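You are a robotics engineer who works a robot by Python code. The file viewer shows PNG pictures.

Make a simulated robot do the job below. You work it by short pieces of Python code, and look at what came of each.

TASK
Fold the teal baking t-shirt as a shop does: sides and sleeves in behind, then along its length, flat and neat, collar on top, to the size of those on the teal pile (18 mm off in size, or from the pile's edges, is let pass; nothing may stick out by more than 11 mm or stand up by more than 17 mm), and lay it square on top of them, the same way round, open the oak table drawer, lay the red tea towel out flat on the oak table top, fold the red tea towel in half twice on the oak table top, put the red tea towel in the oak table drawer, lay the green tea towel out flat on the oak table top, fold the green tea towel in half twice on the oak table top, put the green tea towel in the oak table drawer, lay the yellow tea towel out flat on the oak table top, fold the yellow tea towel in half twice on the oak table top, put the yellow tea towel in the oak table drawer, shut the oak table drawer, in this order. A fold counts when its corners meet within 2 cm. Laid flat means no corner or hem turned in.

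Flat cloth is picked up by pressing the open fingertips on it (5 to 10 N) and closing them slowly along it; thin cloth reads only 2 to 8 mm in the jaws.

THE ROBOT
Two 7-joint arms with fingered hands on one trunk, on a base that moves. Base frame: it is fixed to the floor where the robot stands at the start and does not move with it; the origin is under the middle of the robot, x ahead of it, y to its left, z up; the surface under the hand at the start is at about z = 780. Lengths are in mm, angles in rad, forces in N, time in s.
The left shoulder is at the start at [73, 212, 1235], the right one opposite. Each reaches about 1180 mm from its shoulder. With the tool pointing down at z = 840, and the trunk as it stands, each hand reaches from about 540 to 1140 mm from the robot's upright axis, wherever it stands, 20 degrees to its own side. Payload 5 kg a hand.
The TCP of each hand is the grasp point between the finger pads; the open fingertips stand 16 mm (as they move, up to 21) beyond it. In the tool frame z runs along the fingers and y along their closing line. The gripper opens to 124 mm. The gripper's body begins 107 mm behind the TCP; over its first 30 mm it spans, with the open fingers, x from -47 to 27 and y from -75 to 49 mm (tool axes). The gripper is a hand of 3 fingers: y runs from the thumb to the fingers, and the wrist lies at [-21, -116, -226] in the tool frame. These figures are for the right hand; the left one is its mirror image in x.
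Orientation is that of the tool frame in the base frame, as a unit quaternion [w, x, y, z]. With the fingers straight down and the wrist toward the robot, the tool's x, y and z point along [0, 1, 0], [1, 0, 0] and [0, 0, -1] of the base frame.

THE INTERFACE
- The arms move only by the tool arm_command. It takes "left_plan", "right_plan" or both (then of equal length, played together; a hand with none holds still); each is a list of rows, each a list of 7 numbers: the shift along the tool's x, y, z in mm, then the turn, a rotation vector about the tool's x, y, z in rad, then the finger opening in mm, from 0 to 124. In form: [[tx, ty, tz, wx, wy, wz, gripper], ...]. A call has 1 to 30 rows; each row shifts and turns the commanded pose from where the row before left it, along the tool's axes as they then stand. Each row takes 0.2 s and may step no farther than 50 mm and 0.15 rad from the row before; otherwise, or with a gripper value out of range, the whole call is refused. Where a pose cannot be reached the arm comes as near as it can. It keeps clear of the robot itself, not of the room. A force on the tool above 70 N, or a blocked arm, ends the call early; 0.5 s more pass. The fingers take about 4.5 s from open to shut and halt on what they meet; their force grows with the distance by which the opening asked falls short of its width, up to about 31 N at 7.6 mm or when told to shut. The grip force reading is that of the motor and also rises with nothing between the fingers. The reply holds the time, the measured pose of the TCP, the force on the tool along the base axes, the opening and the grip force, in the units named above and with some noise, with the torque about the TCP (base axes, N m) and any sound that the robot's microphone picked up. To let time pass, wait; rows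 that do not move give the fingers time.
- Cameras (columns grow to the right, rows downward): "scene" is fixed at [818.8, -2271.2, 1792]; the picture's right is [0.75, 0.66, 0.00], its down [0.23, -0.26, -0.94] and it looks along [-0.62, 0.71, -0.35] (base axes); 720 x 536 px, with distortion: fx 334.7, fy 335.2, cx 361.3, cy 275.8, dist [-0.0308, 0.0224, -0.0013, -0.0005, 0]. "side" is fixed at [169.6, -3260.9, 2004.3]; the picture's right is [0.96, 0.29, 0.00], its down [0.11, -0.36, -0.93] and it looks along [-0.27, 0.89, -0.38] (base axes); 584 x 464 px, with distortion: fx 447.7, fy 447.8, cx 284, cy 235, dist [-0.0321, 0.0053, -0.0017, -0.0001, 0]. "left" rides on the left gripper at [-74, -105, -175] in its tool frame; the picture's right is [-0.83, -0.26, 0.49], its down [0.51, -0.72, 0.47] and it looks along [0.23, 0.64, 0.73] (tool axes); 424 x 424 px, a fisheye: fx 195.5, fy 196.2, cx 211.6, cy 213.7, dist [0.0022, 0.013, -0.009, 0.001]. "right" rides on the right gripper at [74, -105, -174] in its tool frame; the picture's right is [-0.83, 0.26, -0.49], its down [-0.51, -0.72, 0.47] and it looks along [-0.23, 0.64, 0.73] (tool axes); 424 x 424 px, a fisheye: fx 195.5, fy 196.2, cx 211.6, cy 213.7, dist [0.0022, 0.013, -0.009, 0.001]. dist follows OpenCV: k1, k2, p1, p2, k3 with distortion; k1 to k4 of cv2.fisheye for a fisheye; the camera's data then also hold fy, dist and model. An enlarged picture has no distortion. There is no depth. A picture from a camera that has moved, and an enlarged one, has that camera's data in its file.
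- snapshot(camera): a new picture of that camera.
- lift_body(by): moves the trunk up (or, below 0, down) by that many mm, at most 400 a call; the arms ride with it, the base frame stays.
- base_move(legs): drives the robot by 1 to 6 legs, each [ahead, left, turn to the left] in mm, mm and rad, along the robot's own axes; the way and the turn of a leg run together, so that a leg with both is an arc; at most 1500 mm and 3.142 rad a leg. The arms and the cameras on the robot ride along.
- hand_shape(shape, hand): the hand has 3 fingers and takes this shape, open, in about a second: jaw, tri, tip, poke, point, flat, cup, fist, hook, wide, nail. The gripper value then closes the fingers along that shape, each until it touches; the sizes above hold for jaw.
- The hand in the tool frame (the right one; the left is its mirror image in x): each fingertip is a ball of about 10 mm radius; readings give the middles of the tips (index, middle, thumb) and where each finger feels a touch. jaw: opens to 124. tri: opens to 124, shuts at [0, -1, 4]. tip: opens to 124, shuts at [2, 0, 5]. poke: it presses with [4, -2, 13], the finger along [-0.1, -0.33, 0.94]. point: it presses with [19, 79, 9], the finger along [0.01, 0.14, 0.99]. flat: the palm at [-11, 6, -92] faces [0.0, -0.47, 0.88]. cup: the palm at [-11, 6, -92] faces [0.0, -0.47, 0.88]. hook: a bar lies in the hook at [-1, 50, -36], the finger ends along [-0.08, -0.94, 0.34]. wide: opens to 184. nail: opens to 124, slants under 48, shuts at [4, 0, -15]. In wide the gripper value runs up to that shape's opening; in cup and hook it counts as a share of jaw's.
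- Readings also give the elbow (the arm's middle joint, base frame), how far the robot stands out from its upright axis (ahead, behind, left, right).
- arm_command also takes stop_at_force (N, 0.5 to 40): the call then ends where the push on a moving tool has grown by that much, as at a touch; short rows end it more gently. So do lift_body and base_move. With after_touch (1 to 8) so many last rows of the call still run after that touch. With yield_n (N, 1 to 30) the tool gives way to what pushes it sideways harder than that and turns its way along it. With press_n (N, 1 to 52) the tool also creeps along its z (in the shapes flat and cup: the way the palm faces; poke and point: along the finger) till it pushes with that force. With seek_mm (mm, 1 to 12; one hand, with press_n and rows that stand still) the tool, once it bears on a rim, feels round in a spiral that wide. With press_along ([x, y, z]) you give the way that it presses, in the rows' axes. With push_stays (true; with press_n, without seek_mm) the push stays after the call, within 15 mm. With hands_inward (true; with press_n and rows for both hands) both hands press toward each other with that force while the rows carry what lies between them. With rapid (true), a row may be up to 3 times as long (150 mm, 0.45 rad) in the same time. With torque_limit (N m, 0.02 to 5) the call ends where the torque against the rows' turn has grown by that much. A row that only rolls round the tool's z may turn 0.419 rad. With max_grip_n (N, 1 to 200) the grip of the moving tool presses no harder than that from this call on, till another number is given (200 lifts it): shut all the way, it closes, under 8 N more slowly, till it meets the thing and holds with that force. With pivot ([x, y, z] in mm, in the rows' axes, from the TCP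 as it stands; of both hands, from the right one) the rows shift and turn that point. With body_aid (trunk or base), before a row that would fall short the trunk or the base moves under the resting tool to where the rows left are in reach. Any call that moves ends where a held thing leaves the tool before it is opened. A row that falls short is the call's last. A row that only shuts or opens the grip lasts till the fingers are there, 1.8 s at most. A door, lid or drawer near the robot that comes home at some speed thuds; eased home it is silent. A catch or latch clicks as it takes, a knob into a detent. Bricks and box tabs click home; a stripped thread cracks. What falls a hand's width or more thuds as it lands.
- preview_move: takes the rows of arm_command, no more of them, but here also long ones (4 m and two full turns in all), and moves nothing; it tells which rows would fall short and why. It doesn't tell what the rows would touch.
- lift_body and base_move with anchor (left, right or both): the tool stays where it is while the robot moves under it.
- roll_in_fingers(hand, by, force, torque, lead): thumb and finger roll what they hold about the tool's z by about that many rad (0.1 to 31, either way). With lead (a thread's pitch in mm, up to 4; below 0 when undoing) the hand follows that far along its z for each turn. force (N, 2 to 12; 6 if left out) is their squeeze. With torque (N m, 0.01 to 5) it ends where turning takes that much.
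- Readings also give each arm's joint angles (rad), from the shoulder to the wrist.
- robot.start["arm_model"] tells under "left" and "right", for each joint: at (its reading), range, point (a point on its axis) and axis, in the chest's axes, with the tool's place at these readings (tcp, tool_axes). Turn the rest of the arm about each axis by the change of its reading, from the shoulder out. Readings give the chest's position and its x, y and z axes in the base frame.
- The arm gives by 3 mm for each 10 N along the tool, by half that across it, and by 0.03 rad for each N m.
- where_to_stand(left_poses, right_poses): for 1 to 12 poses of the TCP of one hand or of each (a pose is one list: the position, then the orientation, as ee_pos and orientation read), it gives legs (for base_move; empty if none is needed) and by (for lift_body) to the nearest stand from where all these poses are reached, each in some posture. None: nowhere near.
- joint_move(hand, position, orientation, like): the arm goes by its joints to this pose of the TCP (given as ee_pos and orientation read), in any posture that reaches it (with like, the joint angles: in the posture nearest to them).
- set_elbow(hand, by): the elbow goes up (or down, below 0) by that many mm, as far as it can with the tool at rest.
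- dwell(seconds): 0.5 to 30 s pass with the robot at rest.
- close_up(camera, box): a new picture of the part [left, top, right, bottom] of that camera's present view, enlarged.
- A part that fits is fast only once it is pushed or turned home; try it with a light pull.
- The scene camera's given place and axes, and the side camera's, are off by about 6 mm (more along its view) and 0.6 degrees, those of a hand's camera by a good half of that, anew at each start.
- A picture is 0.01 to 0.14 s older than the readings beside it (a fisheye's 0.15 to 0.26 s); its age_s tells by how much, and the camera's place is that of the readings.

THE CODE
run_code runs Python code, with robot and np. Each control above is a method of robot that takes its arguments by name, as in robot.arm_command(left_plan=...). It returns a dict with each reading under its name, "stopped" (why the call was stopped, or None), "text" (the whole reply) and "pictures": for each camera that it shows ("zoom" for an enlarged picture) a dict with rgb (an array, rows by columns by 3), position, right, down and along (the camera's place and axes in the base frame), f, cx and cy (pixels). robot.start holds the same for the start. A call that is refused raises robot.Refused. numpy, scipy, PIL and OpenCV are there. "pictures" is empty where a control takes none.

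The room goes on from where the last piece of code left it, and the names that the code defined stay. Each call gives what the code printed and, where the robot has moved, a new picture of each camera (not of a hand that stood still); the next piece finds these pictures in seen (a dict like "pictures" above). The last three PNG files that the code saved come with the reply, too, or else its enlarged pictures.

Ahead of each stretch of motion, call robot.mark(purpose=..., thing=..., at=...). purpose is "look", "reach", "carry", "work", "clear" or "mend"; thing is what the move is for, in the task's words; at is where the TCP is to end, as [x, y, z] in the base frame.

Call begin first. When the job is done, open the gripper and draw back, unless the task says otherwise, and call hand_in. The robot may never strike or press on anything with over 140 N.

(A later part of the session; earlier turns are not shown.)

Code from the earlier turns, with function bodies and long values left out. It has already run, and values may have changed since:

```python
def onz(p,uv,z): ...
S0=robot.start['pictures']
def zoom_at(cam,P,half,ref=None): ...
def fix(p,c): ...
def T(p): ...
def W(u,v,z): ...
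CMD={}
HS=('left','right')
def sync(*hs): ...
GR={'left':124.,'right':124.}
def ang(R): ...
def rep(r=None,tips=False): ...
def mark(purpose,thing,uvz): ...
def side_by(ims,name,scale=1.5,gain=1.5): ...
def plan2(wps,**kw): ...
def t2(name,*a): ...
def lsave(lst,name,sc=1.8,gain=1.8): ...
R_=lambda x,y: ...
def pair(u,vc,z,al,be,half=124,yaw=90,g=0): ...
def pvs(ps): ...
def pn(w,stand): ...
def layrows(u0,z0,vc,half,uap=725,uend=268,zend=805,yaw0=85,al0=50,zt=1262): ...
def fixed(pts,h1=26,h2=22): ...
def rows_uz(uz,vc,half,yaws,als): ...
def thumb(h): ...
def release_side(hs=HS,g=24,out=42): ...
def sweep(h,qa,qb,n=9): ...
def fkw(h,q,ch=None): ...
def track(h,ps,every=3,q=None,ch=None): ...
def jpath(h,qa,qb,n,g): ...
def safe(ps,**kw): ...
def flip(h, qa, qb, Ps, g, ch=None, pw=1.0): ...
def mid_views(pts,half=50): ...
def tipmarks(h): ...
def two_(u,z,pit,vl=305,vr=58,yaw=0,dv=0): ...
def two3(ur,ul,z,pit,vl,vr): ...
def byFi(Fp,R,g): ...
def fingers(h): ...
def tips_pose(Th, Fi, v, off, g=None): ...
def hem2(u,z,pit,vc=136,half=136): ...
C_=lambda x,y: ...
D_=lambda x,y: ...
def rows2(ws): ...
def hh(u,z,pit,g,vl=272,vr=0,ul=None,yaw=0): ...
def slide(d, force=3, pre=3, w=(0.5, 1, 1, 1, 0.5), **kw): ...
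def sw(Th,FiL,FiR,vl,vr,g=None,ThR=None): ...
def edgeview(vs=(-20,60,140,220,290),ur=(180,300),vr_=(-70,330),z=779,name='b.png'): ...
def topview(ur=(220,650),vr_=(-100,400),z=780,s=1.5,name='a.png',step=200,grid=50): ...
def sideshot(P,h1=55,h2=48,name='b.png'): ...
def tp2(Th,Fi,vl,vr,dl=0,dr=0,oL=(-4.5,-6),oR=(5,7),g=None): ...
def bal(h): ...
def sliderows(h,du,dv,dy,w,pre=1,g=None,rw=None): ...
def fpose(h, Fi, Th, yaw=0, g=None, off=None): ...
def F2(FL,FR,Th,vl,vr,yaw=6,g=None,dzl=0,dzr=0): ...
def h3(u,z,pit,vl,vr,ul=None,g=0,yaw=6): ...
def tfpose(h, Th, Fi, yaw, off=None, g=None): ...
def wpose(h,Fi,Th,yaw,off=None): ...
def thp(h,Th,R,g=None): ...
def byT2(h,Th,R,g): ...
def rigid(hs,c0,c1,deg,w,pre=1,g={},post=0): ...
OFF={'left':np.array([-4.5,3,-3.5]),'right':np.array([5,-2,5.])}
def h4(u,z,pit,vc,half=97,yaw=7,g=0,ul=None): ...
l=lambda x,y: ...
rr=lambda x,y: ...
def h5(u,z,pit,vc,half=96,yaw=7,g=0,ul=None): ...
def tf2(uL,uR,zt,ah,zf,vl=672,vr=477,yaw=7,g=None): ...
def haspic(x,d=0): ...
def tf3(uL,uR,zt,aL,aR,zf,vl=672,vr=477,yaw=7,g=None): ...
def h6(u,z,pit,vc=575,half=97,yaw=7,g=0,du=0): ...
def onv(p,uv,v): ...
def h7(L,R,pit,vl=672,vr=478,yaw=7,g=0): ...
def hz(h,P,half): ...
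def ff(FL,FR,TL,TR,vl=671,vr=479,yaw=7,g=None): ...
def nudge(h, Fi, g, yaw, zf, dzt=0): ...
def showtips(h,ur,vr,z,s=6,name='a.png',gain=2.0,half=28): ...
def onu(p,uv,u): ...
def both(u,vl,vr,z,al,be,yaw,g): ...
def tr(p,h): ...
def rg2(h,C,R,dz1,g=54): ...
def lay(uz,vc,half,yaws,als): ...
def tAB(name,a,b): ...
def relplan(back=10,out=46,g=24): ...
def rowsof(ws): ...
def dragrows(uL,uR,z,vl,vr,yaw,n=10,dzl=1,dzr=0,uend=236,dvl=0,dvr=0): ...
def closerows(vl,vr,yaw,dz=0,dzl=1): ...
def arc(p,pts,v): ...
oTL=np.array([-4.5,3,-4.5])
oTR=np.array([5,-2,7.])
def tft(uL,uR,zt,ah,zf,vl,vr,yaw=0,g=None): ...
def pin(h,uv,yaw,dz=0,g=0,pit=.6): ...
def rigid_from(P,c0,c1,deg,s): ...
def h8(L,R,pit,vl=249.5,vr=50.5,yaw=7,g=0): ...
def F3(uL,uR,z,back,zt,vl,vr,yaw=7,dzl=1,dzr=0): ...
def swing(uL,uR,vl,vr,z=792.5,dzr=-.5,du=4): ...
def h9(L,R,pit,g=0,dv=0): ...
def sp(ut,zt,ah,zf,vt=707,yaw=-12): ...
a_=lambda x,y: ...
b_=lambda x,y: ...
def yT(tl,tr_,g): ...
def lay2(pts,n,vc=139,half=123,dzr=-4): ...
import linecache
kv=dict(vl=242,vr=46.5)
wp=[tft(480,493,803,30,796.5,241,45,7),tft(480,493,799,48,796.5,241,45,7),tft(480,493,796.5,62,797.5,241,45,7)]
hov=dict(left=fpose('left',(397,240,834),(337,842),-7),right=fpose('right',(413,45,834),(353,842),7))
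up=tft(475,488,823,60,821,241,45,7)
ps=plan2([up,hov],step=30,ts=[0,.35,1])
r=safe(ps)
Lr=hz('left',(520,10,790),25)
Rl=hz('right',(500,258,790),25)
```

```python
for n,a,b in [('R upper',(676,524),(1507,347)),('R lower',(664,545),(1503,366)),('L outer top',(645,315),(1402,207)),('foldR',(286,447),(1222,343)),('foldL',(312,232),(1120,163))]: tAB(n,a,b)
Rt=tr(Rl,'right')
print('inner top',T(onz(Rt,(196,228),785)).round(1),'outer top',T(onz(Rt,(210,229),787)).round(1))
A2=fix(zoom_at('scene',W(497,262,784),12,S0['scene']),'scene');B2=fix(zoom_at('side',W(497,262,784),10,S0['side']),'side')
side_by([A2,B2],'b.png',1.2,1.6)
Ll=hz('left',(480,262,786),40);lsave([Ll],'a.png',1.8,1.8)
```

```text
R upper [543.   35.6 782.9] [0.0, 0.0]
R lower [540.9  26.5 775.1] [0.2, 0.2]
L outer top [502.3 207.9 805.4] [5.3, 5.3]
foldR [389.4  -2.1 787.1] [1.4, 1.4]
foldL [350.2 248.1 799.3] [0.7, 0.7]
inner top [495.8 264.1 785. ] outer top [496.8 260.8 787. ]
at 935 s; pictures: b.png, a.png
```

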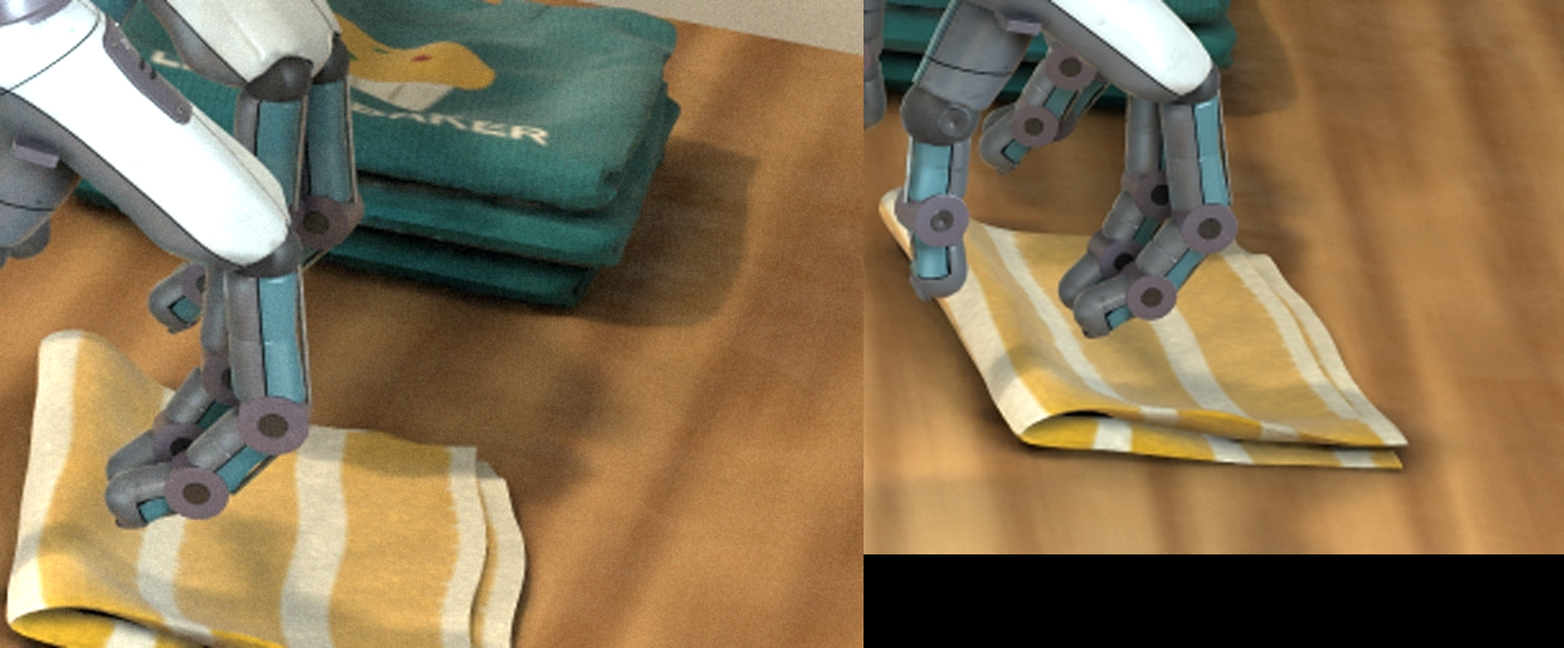

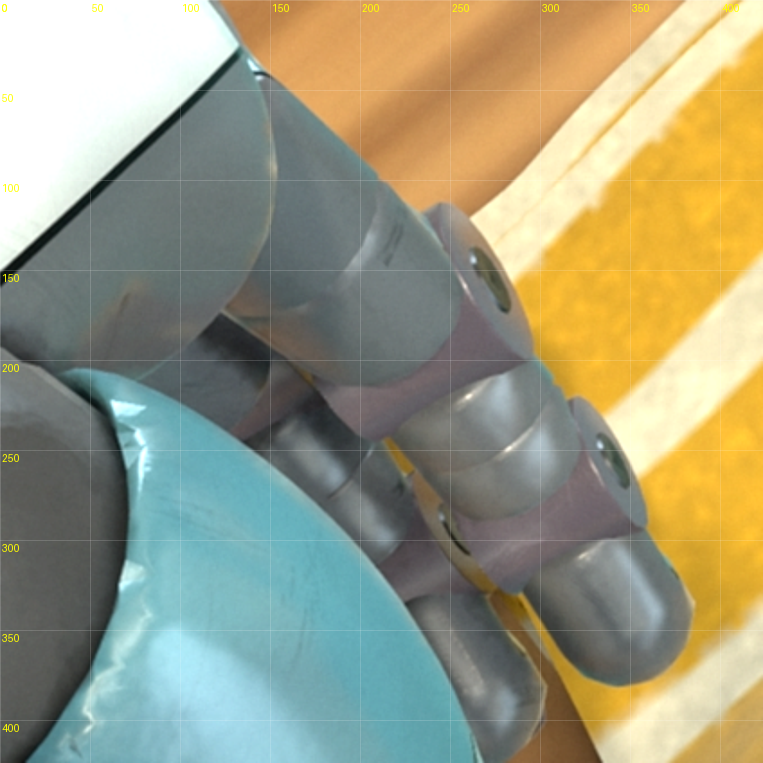

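```python
low=dict(left=fpose('left',(387,231,794),(327,803),1),right=fpose('right',(417,41,793),(357,802),15))
mark('reach','yellow tea towel',low['right'][0])
r=safe(plan2([low],n=5));rep(r,True)
A,B=sideshot((430,80,800),32,28)
FX=topview((300,580),(-30,310),786,2.3)
```

```text
5: every row is in reach
left [352.7 233.  796.7] [ 1.  -8.7  0.2] open 41.3 gf 0.0 F [ 0.1 -0.2  1.3] q [ 1.85  0.69 -1.73  1.81  0.85 -1.17  1.33] dcmd [-0.4 -0.5 -2.5]
    tips [[-7.5, 28.6, 4.9], [16.4, 30.3, 5.3], [-0.8, -30.1, 3.7]] [[380.4, 226.0, 787.5], [381.6, 249.9, 787.0], [322.4, 231.7, 797.6]]
right [393.2  30.1 806.6] [15.2 -8.2 -0.2] open 41.6 gf 0.1 F [0.1 0.2 1.6] q [ 1.59  0.7  -1.33  1.7   0.87 -1.17  0.77] dcmd [ 0.6 -1.1 -0.1]
    tips [[8.5, 30.2, 5.6], [-16.2, 29.8, 4.6], [-0.3, -31.9, 4.8]] [[419.1, 45.9, 796.7], [425.3, 22.0, 797.9], [362.2, 21.3, 806.4]]
t: 936.6 | left joints allow a turn about the tool's z of: [3.84, -2.094] | right joints allow a turn about the tool's z of: [2.443, -3.316] | trunk travel left (down, up): [-428.0, 135.0] | robot x, y, heading: [-391.6, 117.8, 0.06] | stands out: [860.0, 260.0, 570.0, 580.0] | chest position: [-337.9, 118.3, 1243.9] | stops so far: 1
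at 937 s; pictures: scene, right, left, side, b.png, a.png
```

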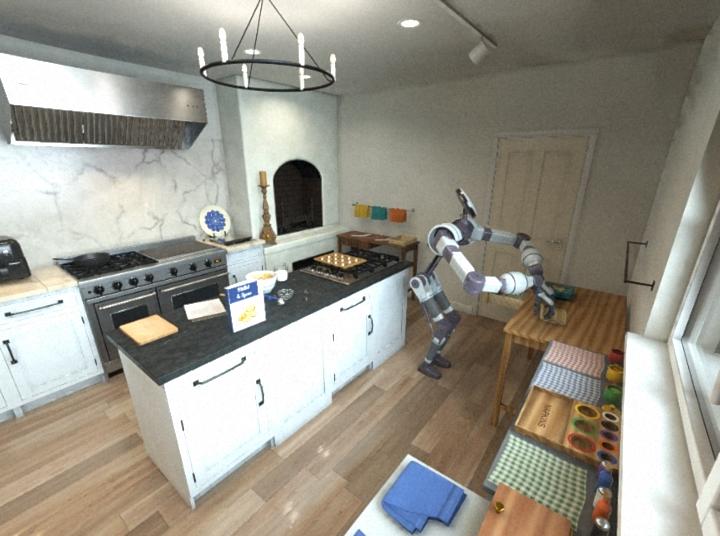

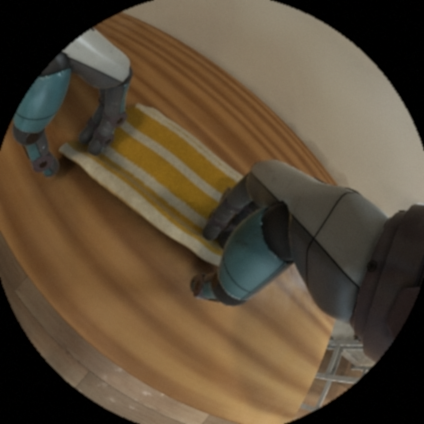

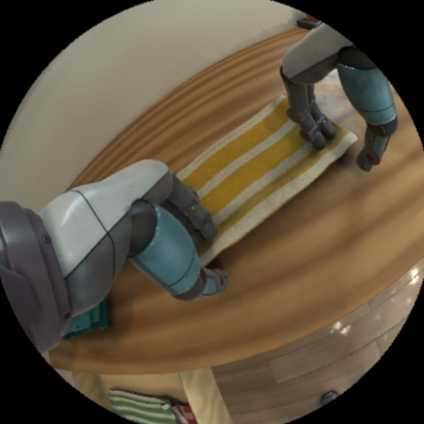

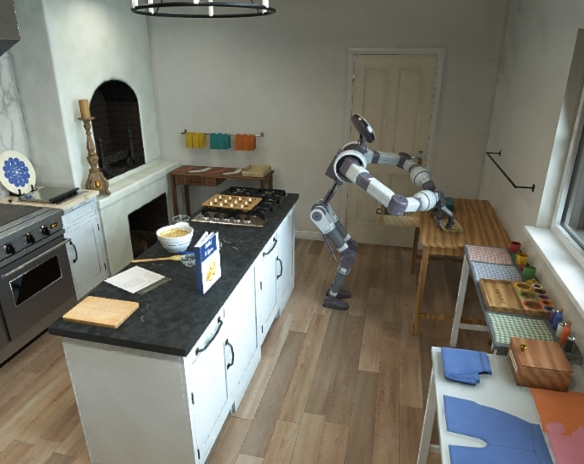

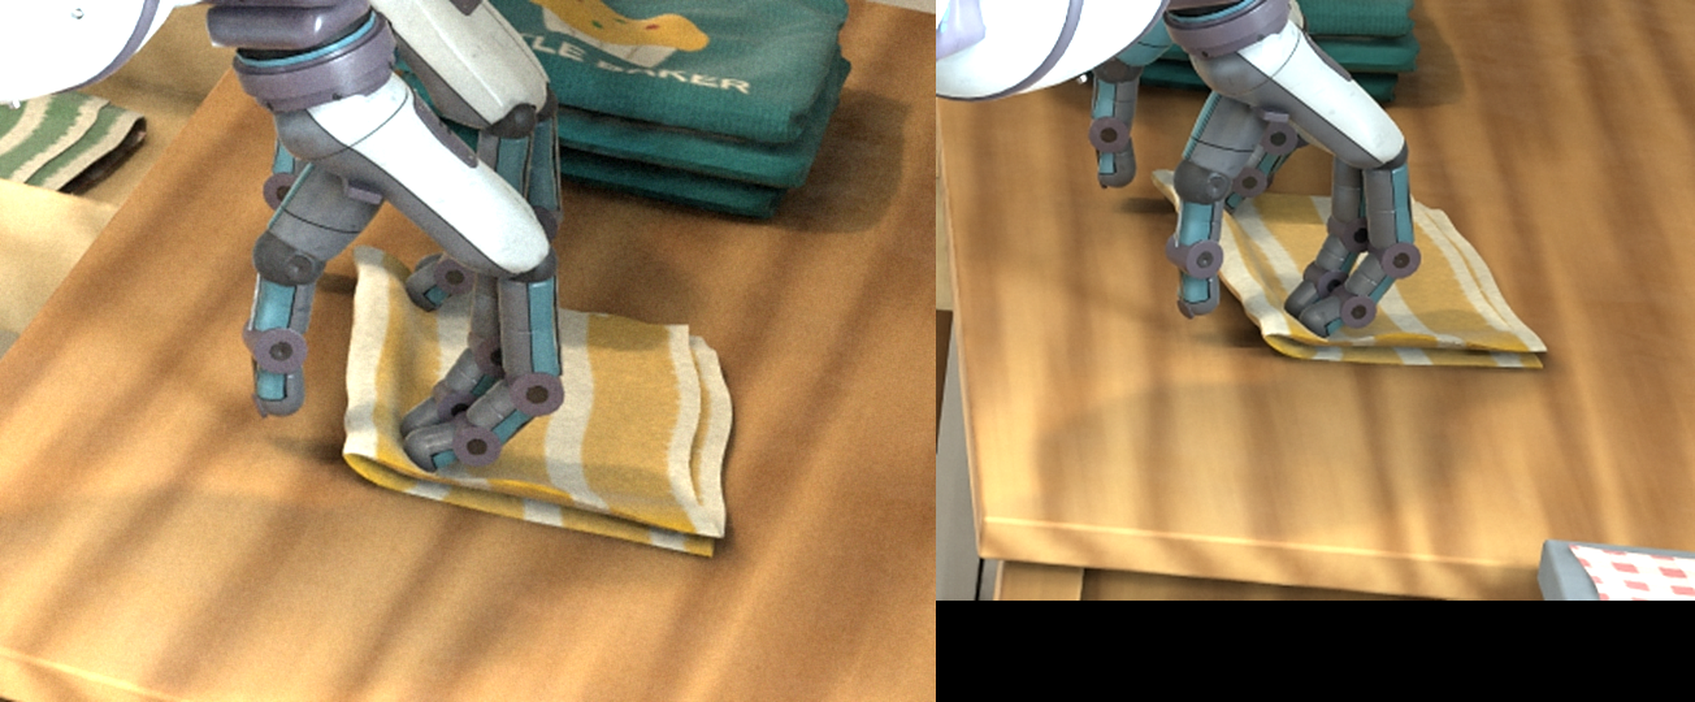

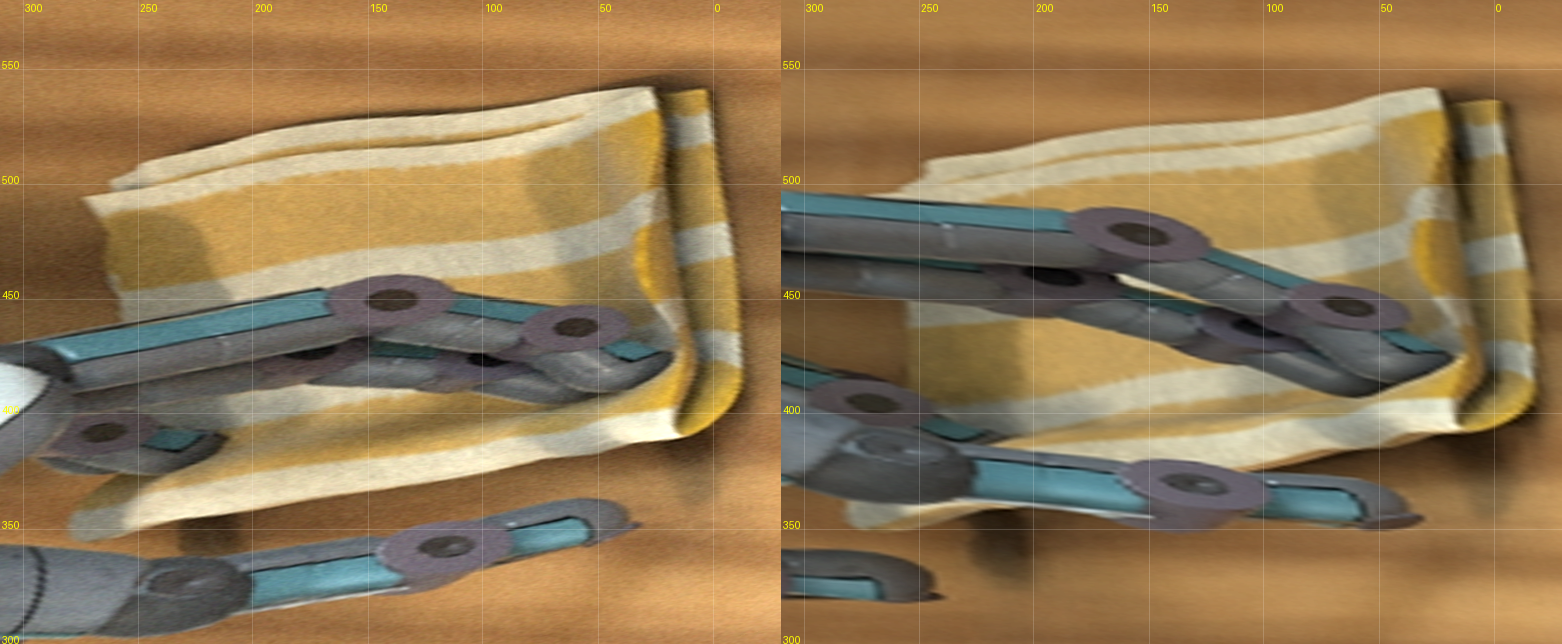

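```python
sync()
mark('carry','yellow tea towel',(255,32,805))
r=slide({'left':(-108,4,-8.3),'right':(-137.8,1.6,-8.3)},force=3.5,pre=2,w=(.4,.8,1,1,1,1,.8,.4));rep(r,True)
print([fingers(h)-OFF[h] for h in HS])
A,B=sideshot((310,80,800),32,28)
FX=topview((180,460),(-30,310),786,2.3)
```

```text
left [244.2 237.2 796.3] [-7.5 -8.6  0.2] open 41.8 gf 0.1 F [ 0.8 -0.4  2.2] q [ 1.8   0.82 -1.74  2.09  0.75 -1.21  1.33] dcmd [0. 0. 0.]
    tips [[-7.5, 28.6, 4.9], [15.9, 29.8, 3.6], [-0.8, -30.1, 3.7]] [[270.5, 226.2, 787.2], [274.9, 249.2, 788.3], [214.0, 240.4, 797.1]]
right [255.8  32.9 807.2] [ 6.6 -7.9 -0. ] open 41.1 gf 0.0 F [ 0.4 -0.5  1. ] q [ 1.46  0.82 -1.31  2.08  0.69 -1.37  1.13] dcmd [0. 0. 0.]
    tips [[8.6, 29.1, 4.9], [-16.0, 30.9, 4.4], [-0.3, -31.9, 4.8]] [[282.7, 44.7, 798.3], [287.4, 20.4, 798.6], [223.8, 28.9, 806.8]]
t: 939.3 | left joints allow a turn about the tool's z of: [4.014, -1.745] | right joints allow a turn about the tool's z of: [1.745, -4.014] | trunk travel left (down, up): [-428.0, 135.0] | robot x, y, heading: [-391.6, 117.8, 0.06] | stands out: [720.0, 260.0, 620.0, 620.0] | chest position: [-337.8, 118.6, 1243.8] | stops so far: 1
[array([277.23238809, 234.72817877, 791.23881197]), array([280.07102489,  34.54674211, 793.47522774])]
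at 939 s; pictures: scene, right, left, side, b.png, a.png
```

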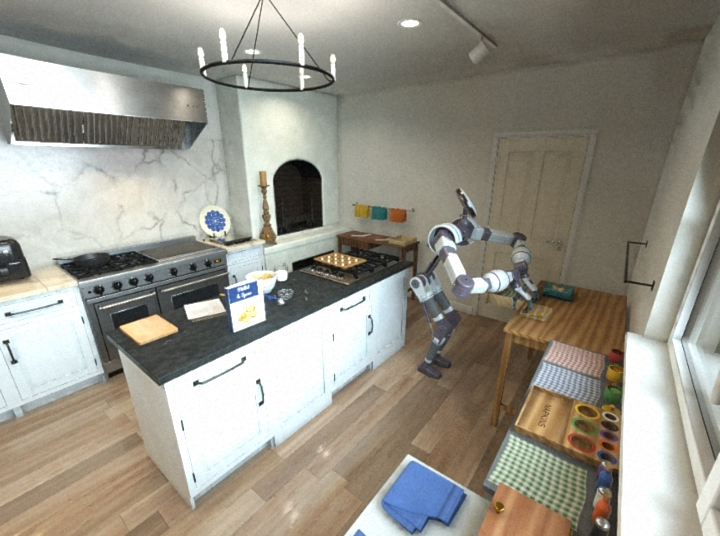

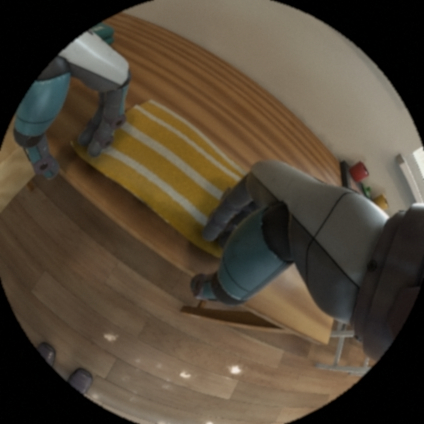

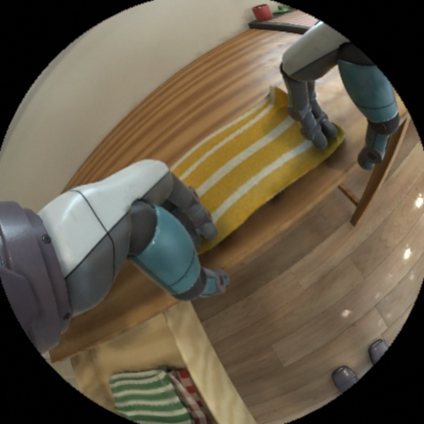

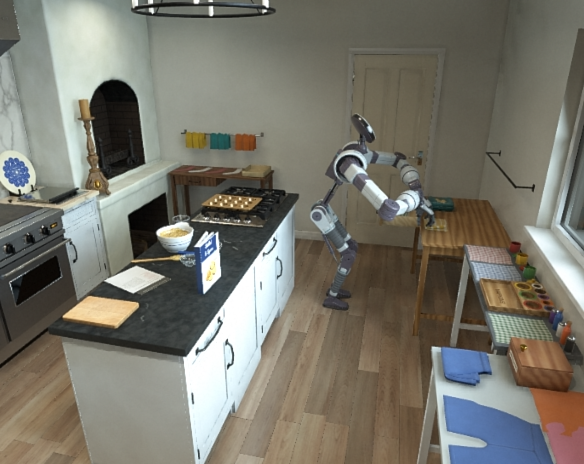

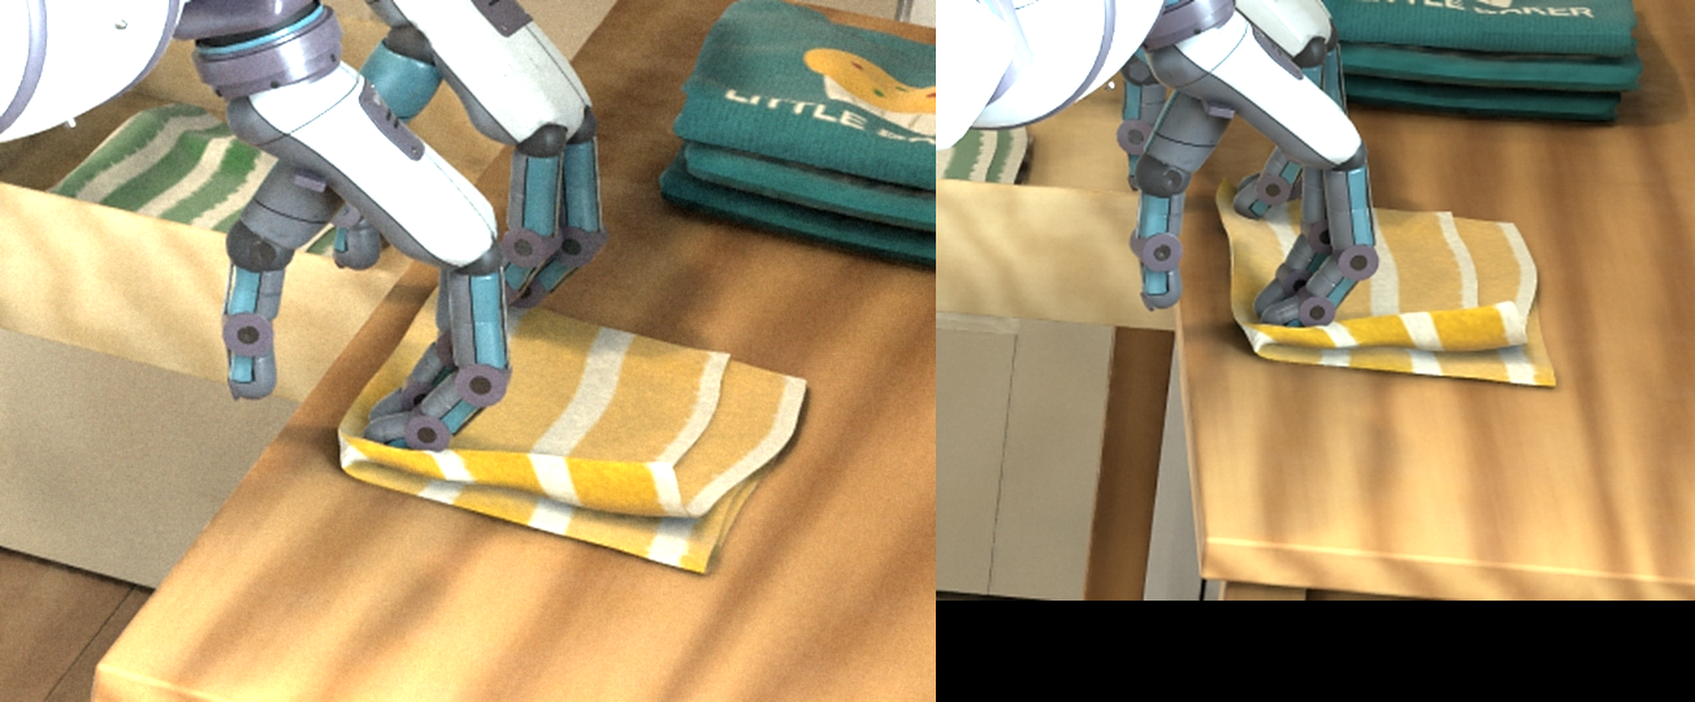

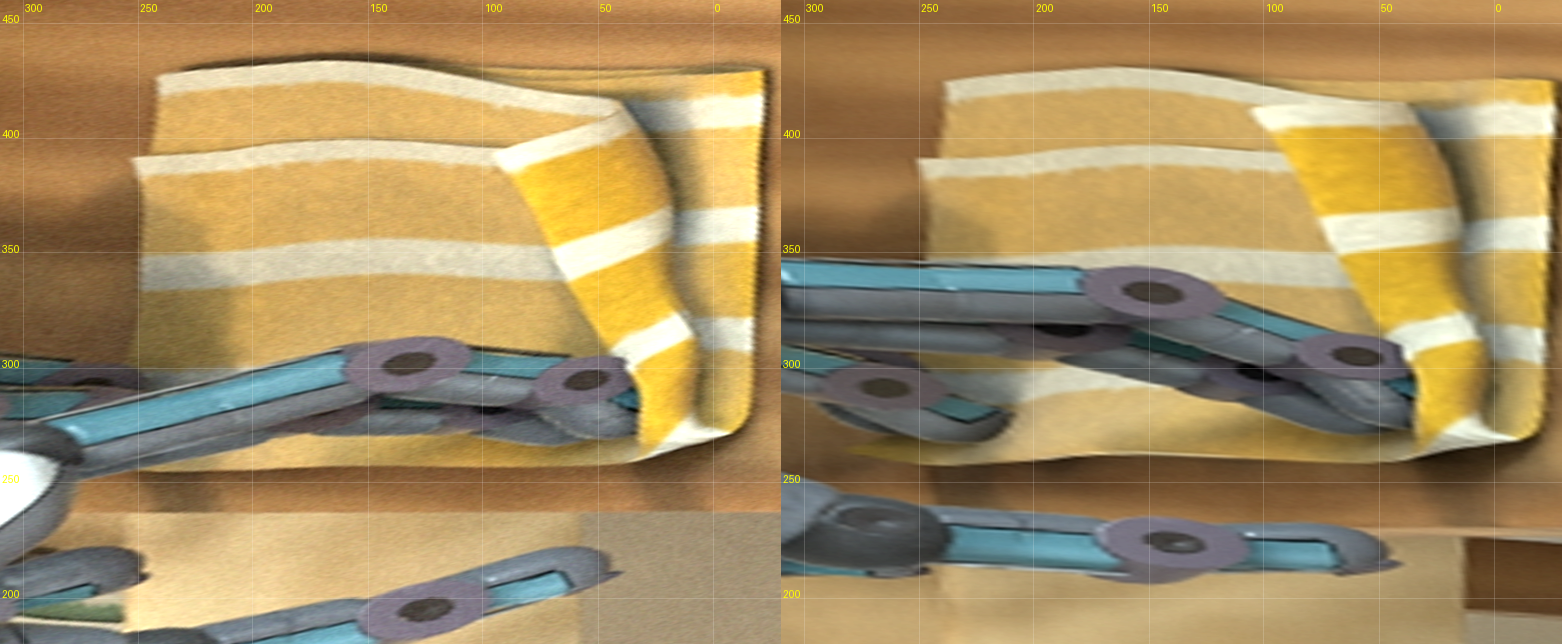

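```python
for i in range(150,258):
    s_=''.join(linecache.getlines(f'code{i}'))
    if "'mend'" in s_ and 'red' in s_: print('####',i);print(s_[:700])
A2=fix(zoom_at('scene',W(350,60,790),14,S0['scene']),'scene');B2=fix(zoom_at('side',W(350,100,790),12,S0['side']),'side')
side_by([A2,B2],'b.png',1.3,1.6)
Lr=hz('left',(370,60,790),50);Rl=hz('right',(350,210,790),55)
lsave([Rl,Lr],'a.png',2,1.6)
```

```text
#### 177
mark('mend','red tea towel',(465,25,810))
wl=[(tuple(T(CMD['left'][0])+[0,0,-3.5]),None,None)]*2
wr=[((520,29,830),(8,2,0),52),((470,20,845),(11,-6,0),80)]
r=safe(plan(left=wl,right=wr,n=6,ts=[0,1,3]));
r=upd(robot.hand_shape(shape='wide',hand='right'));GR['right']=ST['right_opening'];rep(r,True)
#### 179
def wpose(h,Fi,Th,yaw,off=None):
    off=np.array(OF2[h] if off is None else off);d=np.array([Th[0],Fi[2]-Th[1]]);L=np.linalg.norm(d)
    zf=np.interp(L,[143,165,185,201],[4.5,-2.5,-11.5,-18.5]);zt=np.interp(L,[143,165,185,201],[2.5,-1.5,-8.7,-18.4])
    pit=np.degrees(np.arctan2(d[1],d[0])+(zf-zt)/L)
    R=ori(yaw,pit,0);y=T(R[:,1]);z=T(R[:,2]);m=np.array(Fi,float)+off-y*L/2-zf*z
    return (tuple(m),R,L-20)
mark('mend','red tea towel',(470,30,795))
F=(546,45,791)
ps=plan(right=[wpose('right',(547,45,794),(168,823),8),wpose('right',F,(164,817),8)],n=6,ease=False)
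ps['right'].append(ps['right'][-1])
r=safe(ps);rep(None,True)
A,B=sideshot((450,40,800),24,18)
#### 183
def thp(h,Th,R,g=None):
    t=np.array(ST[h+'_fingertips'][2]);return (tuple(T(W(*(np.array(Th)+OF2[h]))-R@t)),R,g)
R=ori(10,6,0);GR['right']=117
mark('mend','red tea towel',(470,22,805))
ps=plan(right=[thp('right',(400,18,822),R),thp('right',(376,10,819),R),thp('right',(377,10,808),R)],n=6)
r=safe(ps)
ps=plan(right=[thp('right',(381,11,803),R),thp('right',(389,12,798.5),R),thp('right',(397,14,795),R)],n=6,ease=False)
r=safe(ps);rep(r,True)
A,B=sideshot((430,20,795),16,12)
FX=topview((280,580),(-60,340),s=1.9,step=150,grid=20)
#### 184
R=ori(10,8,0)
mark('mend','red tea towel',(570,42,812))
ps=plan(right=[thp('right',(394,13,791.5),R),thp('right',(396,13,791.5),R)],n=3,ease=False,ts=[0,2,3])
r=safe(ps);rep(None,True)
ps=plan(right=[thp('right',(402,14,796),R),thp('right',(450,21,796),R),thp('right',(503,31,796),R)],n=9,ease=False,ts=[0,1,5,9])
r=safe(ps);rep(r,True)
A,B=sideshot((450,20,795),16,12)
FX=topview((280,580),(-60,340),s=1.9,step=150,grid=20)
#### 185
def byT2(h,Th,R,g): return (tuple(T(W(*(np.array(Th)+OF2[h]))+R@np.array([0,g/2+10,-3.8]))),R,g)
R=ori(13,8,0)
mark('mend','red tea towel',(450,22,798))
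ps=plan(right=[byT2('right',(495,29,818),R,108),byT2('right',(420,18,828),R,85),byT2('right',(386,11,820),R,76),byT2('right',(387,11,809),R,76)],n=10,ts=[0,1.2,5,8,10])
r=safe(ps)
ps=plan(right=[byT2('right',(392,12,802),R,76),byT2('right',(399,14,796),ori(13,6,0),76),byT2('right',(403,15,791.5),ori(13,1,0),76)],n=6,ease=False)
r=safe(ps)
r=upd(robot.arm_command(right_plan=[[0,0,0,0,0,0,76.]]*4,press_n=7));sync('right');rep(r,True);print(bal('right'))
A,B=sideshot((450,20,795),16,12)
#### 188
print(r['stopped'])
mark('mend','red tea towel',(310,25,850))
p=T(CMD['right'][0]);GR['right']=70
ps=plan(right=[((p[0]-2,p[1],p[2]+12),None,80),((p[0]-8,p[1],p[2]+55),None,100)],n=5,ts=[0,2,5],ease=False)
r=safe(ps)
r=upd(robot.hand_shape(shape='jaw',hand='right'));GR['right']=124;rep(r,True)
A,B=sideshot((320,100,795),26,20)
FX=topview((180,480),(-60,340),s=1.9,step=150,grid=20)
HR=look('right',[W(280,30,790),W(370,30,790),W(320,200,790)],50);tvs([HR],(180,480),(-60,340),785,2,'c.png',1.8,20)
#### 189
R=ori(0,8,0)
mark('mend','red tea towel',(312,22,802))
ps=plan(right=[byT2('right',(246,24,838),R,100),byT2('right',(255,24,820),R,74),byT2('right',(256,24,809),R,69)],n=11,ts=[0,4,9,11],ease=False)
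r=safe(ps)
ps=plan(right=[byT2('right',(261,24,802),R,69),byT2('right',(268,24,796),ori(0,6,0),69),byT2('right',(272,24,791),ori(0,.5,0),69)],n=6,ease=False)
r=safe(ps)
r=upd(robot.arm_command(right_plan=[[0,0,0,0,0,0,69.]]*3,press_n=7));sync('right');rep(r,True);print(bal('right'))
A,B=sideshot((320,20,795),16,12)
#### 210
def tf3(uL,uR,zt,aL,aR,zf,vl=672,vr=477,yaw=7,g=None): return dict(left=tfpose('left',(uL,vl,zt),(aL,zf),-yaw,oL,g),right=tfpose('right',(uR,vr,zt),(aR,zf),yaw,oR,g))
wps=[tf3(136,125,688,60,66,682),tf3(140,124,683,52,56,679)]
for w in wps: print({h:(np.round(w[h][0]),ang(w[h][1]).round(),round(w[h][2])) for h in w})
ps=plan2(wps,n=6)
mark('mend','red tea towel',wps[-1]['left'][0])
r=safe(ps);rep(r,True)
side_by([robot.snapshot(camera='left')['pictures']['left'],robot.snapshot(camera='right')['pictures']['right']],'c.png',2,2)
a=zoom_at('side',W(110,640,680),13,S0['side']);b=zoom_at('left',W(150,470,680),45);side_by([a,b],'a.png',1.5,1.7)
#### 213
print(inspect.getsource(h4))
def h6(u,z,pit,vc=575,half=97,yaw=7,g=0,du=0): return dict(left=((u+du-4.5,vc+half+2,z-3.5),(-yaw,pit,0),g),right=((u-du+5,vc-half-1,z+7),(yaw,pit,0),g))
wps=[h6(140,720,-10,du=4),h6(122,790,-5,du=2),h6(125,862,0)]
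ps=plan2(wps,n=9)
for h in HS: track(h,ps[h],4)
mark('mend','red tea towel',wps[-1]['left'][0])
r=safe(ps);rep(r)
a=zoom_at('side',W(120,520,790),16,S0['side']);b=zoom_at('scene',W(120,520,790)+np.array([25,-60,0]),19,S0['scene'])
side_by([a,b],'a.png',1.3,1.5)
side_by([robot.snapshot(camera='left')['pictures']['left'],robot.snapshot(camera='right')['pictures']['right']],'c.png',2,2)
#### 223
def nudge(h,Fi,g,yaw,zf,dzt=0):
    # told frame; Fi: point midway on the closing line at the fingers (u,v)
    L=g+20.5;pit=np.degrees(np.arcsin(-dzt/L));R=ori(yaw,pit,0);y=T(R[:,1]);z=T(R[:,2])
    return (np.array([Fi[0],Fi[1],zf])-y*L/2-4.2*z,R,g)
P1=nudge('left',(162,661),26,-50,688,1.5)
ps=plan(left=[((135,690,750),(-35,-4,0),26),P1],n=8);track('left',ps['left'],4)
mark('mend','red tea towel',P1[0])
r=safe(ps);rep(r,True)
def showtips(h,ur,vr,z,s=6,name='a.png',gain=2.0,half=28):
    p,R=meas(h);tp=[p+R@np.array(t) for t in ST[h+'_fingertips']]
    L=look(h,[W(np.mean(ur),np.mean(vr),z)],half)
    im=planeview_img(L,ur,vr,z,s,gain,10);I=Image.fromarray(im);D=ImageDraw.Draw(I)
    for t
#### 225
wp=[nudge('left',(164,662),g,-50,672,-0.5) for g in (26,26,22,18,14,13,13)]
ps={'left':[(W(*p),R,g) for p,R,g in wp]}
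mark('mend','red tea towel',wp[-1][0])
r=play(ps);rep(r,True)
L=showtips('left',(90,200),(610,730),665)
at 939 s; pictures: b.png, a.png
```

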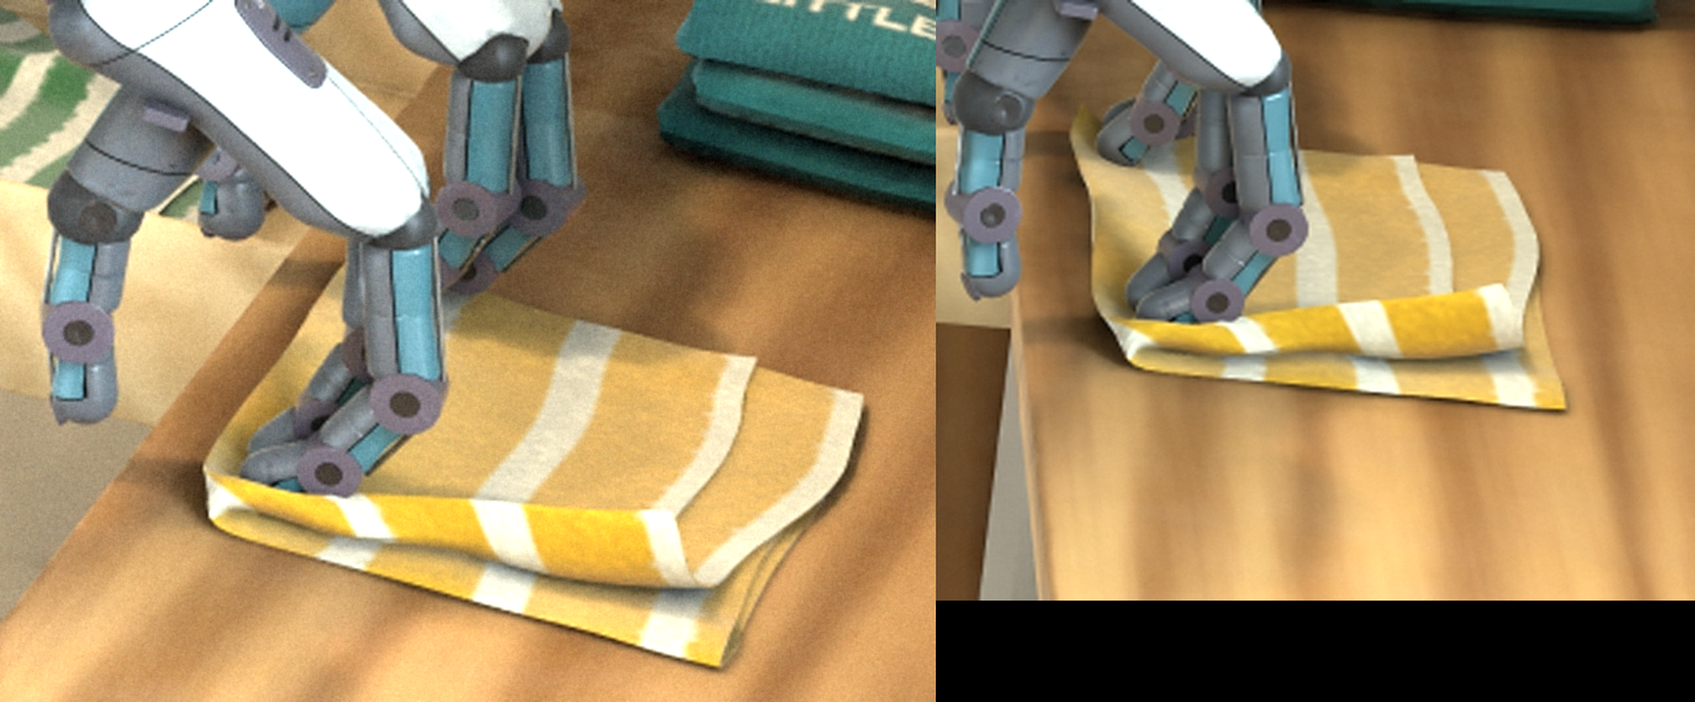

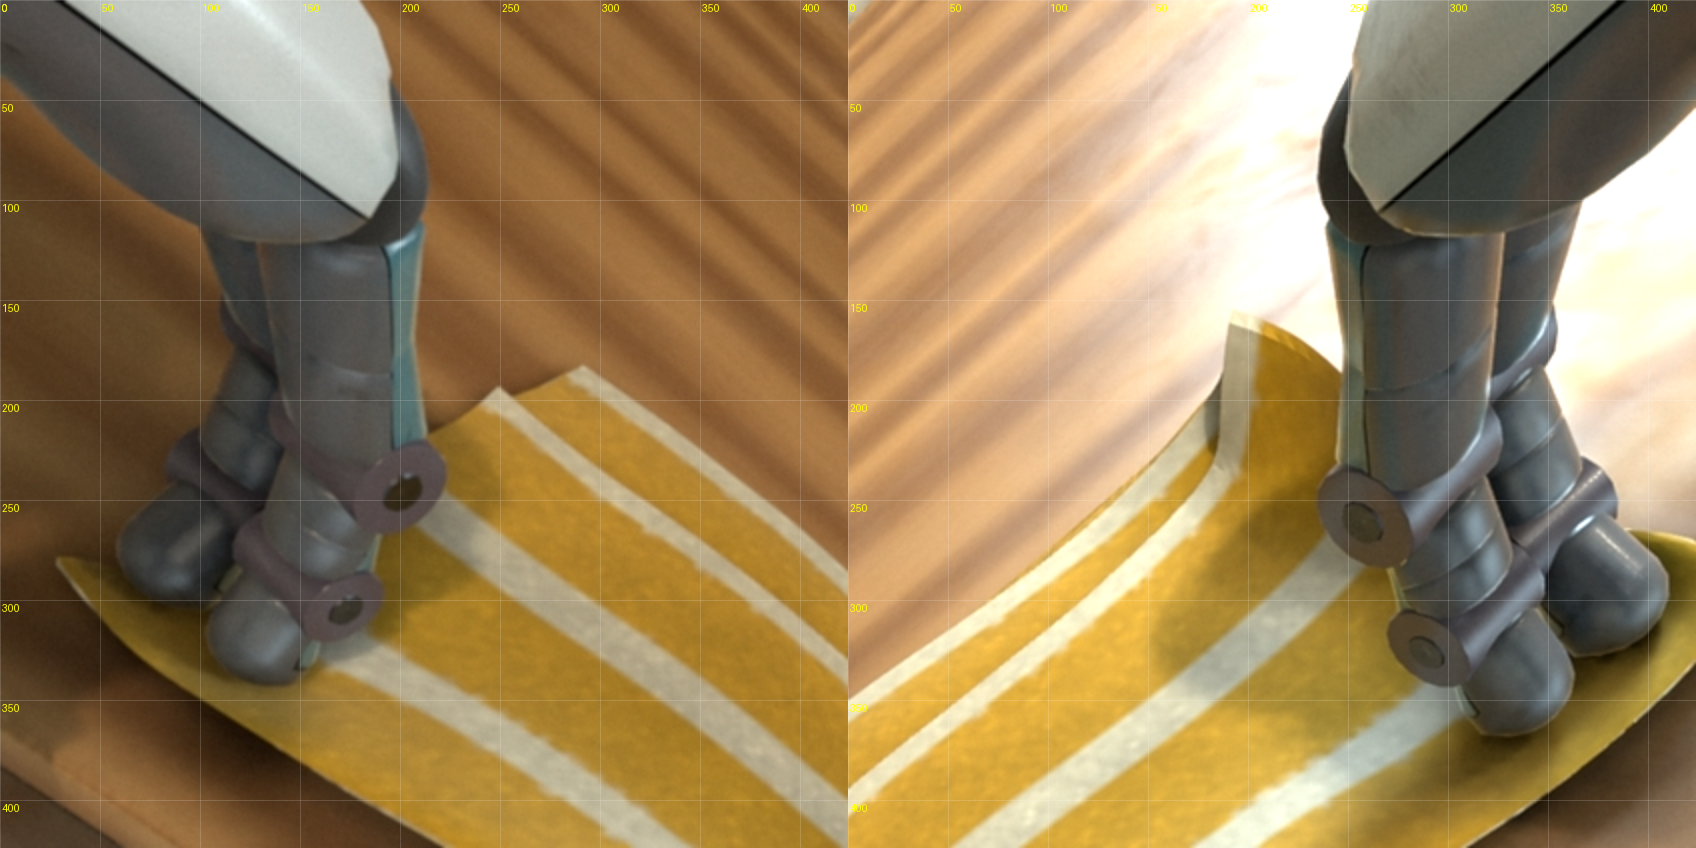

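```python
A,B=A2,B2
for n,a,b in [('raised corner',(674,511),(1505,284)),('bend',(700,585),(1522,347)),('lowR',(721,666),(1565,409)),('L1 left',(756,357),(1412,156)),('L2 left',(863,394),(1506,172)),('noseR',(210,517),(1131,361)),('raised s1',(497,500),(1358,302)),('raised s2',(342,494),(1238,319))]: tAB(n,a,b)
Lt=tr(Lr,'left');Rt=tr(Rl,'right')
t2('raised corner',(Lt,(191,156)),(A2,(674/1.3,511/1.3)))
print('L1 left',T(onz(Rt,(249,193),786)).round(1),'L2 left',T(onz(Rt,(292,182),784)).round(1),'L1 edge R',T(onz(Lt,(187,235),787)).round(1))
```

```text
raised corner [403.7  20.  817.5] [0.3, 0.3]
bend [414.2  30.3 789.3] [0.6, 0.6]
lowR [428.4  -2.5 777.7] [0.3, 0.3]
L1 left [391.6 255.5 784.2] [0.6, 0.6]
L2 left [427.2 247.6 783.1] [0.4, 0.4]
noseR [270.9  -0.9 782.7] [0.8, 0.8]
raised s1 [352.1  20.6 805.6] [0.4, 0.4]
raised s2 [308.3   5.8 800.3] [0.4, 0.4]
raised corner [403.5  16.5 818.6] [0.8, 0.8]
L1 left [387.4 245.8 786. ] L2 left [420.2 241.2 784. ] L1 edge R [395.6  30.1 787. ]
at 939 s; pictures: none, as the robot has not moved
```

```python
sync()
pl,Rl_=T(CMD['left'][0]),CMD['left'][1];pr,Rr_=T(CMD['right'][0]),CMD['right'][1]
dl=np.array([89,-6,0.]);dr=np.array([86,28,0.])
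def rel2(a,b,gl=None,gr=None): return dict(left=(pl+np.array(a,float),Rl_,GR['left'] if gl is None else gl),right=(pr+np.array(b,float),Rr_,GR['right'] if gr is None else gr))
print(GR)
wps=[rel2((3,0,11),(2,5,11)),rel2(dl*.5+[0,0,18],dr*[.5,.8,0]+[0,0,18]),rel2(dl+[-3,0,11],dr+[-3,0,11]),rel2(dl+[0,0,2],dr+[0,0,1.2])]
ps=plan2(wps,n=9,ts=[0,1.3,4,7,9])
for h in HS: ps[h]+= [ps[h][-1]]*3
mark('mend','yellow tea towel',wps[-1]['right'][0])
r=safe(ps);rep(r,True)
print([fingers(h)-OFF[h] for h in HS])
A,B=sideshot((350,80,795),22,19)
FX=topview((220,480),(-40,290),786,2.3)
Lr=hz('left',(370,60,790),50);Rl=hz('right',(370,220,790),50)
lsave([Rl,Lr],'c.png',2,1.6)
```

```text
{'left': 40.18028382802715, 'right': 42.265184385996726}
12: every row is in reach
left [333.3 231.6 797.8] [-7.5 -8.7  0.3] open 40.2 gf 0.1 F [-0.2 -0.5  0.8] q [ 1.83  0.73 -1.71  1.86  0.85 -1.13  1.19] dcmd [ 0.1  0.4 -0.5]
    tips [[-7.5, 28.6, 4.9], [15.8, 28.4, 5.4], [-0.8, -30.1, 3.7]] [[359.6, 220.6, 788.6], [362.4, 243.7, 788.2], [303.2, 234.8, 798.7]]
right [341.6  61.2 807.3] [ 6.6 -8.1 -0. ] open 40.8 gf 0.1 F [-0.1 -0.7  0.3] q [ 1.53  0.69 -1.3   1.85  0.74 -1.34  1.03] dcmd [-0.2  0.3 -1.1]
    tips [[8.6, 29.1, 4.9], [-16.6, 30.2, 5.0], [-0.3, -31.9, 4.8]] [[368.5, 73.0, 798.4], [372.5, 48.1, 798.1], [309.6, 57.2, 807.0]]
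t: 942.3 | left_mean force: [-0.33, -0.56, 0.45] | right_mean force: [-0.05, -0.73, 0.28] | left joints allow a turn about the tool's z of: [3.665, -0.698] | right joints allow a turn about the tool's z of: [0.873, -3.665] | trunk travel left (down, up): [-428.0, 135.0] | robot x, y, heading: [-391.6, 117.8, 0.06] | stands out: [810.0, 260.0, 580.0, 570.0] | chest position: [-337.3, 118.7, 1243.0] | stops so far: 1
[array([365.51840965, 229.18030139, 791.91926807]), array([365.49783712,  62.53473265, 793.24485032])]
at 942 s; pictures: scene, right, left, side, b.png, a.png, c.png
```

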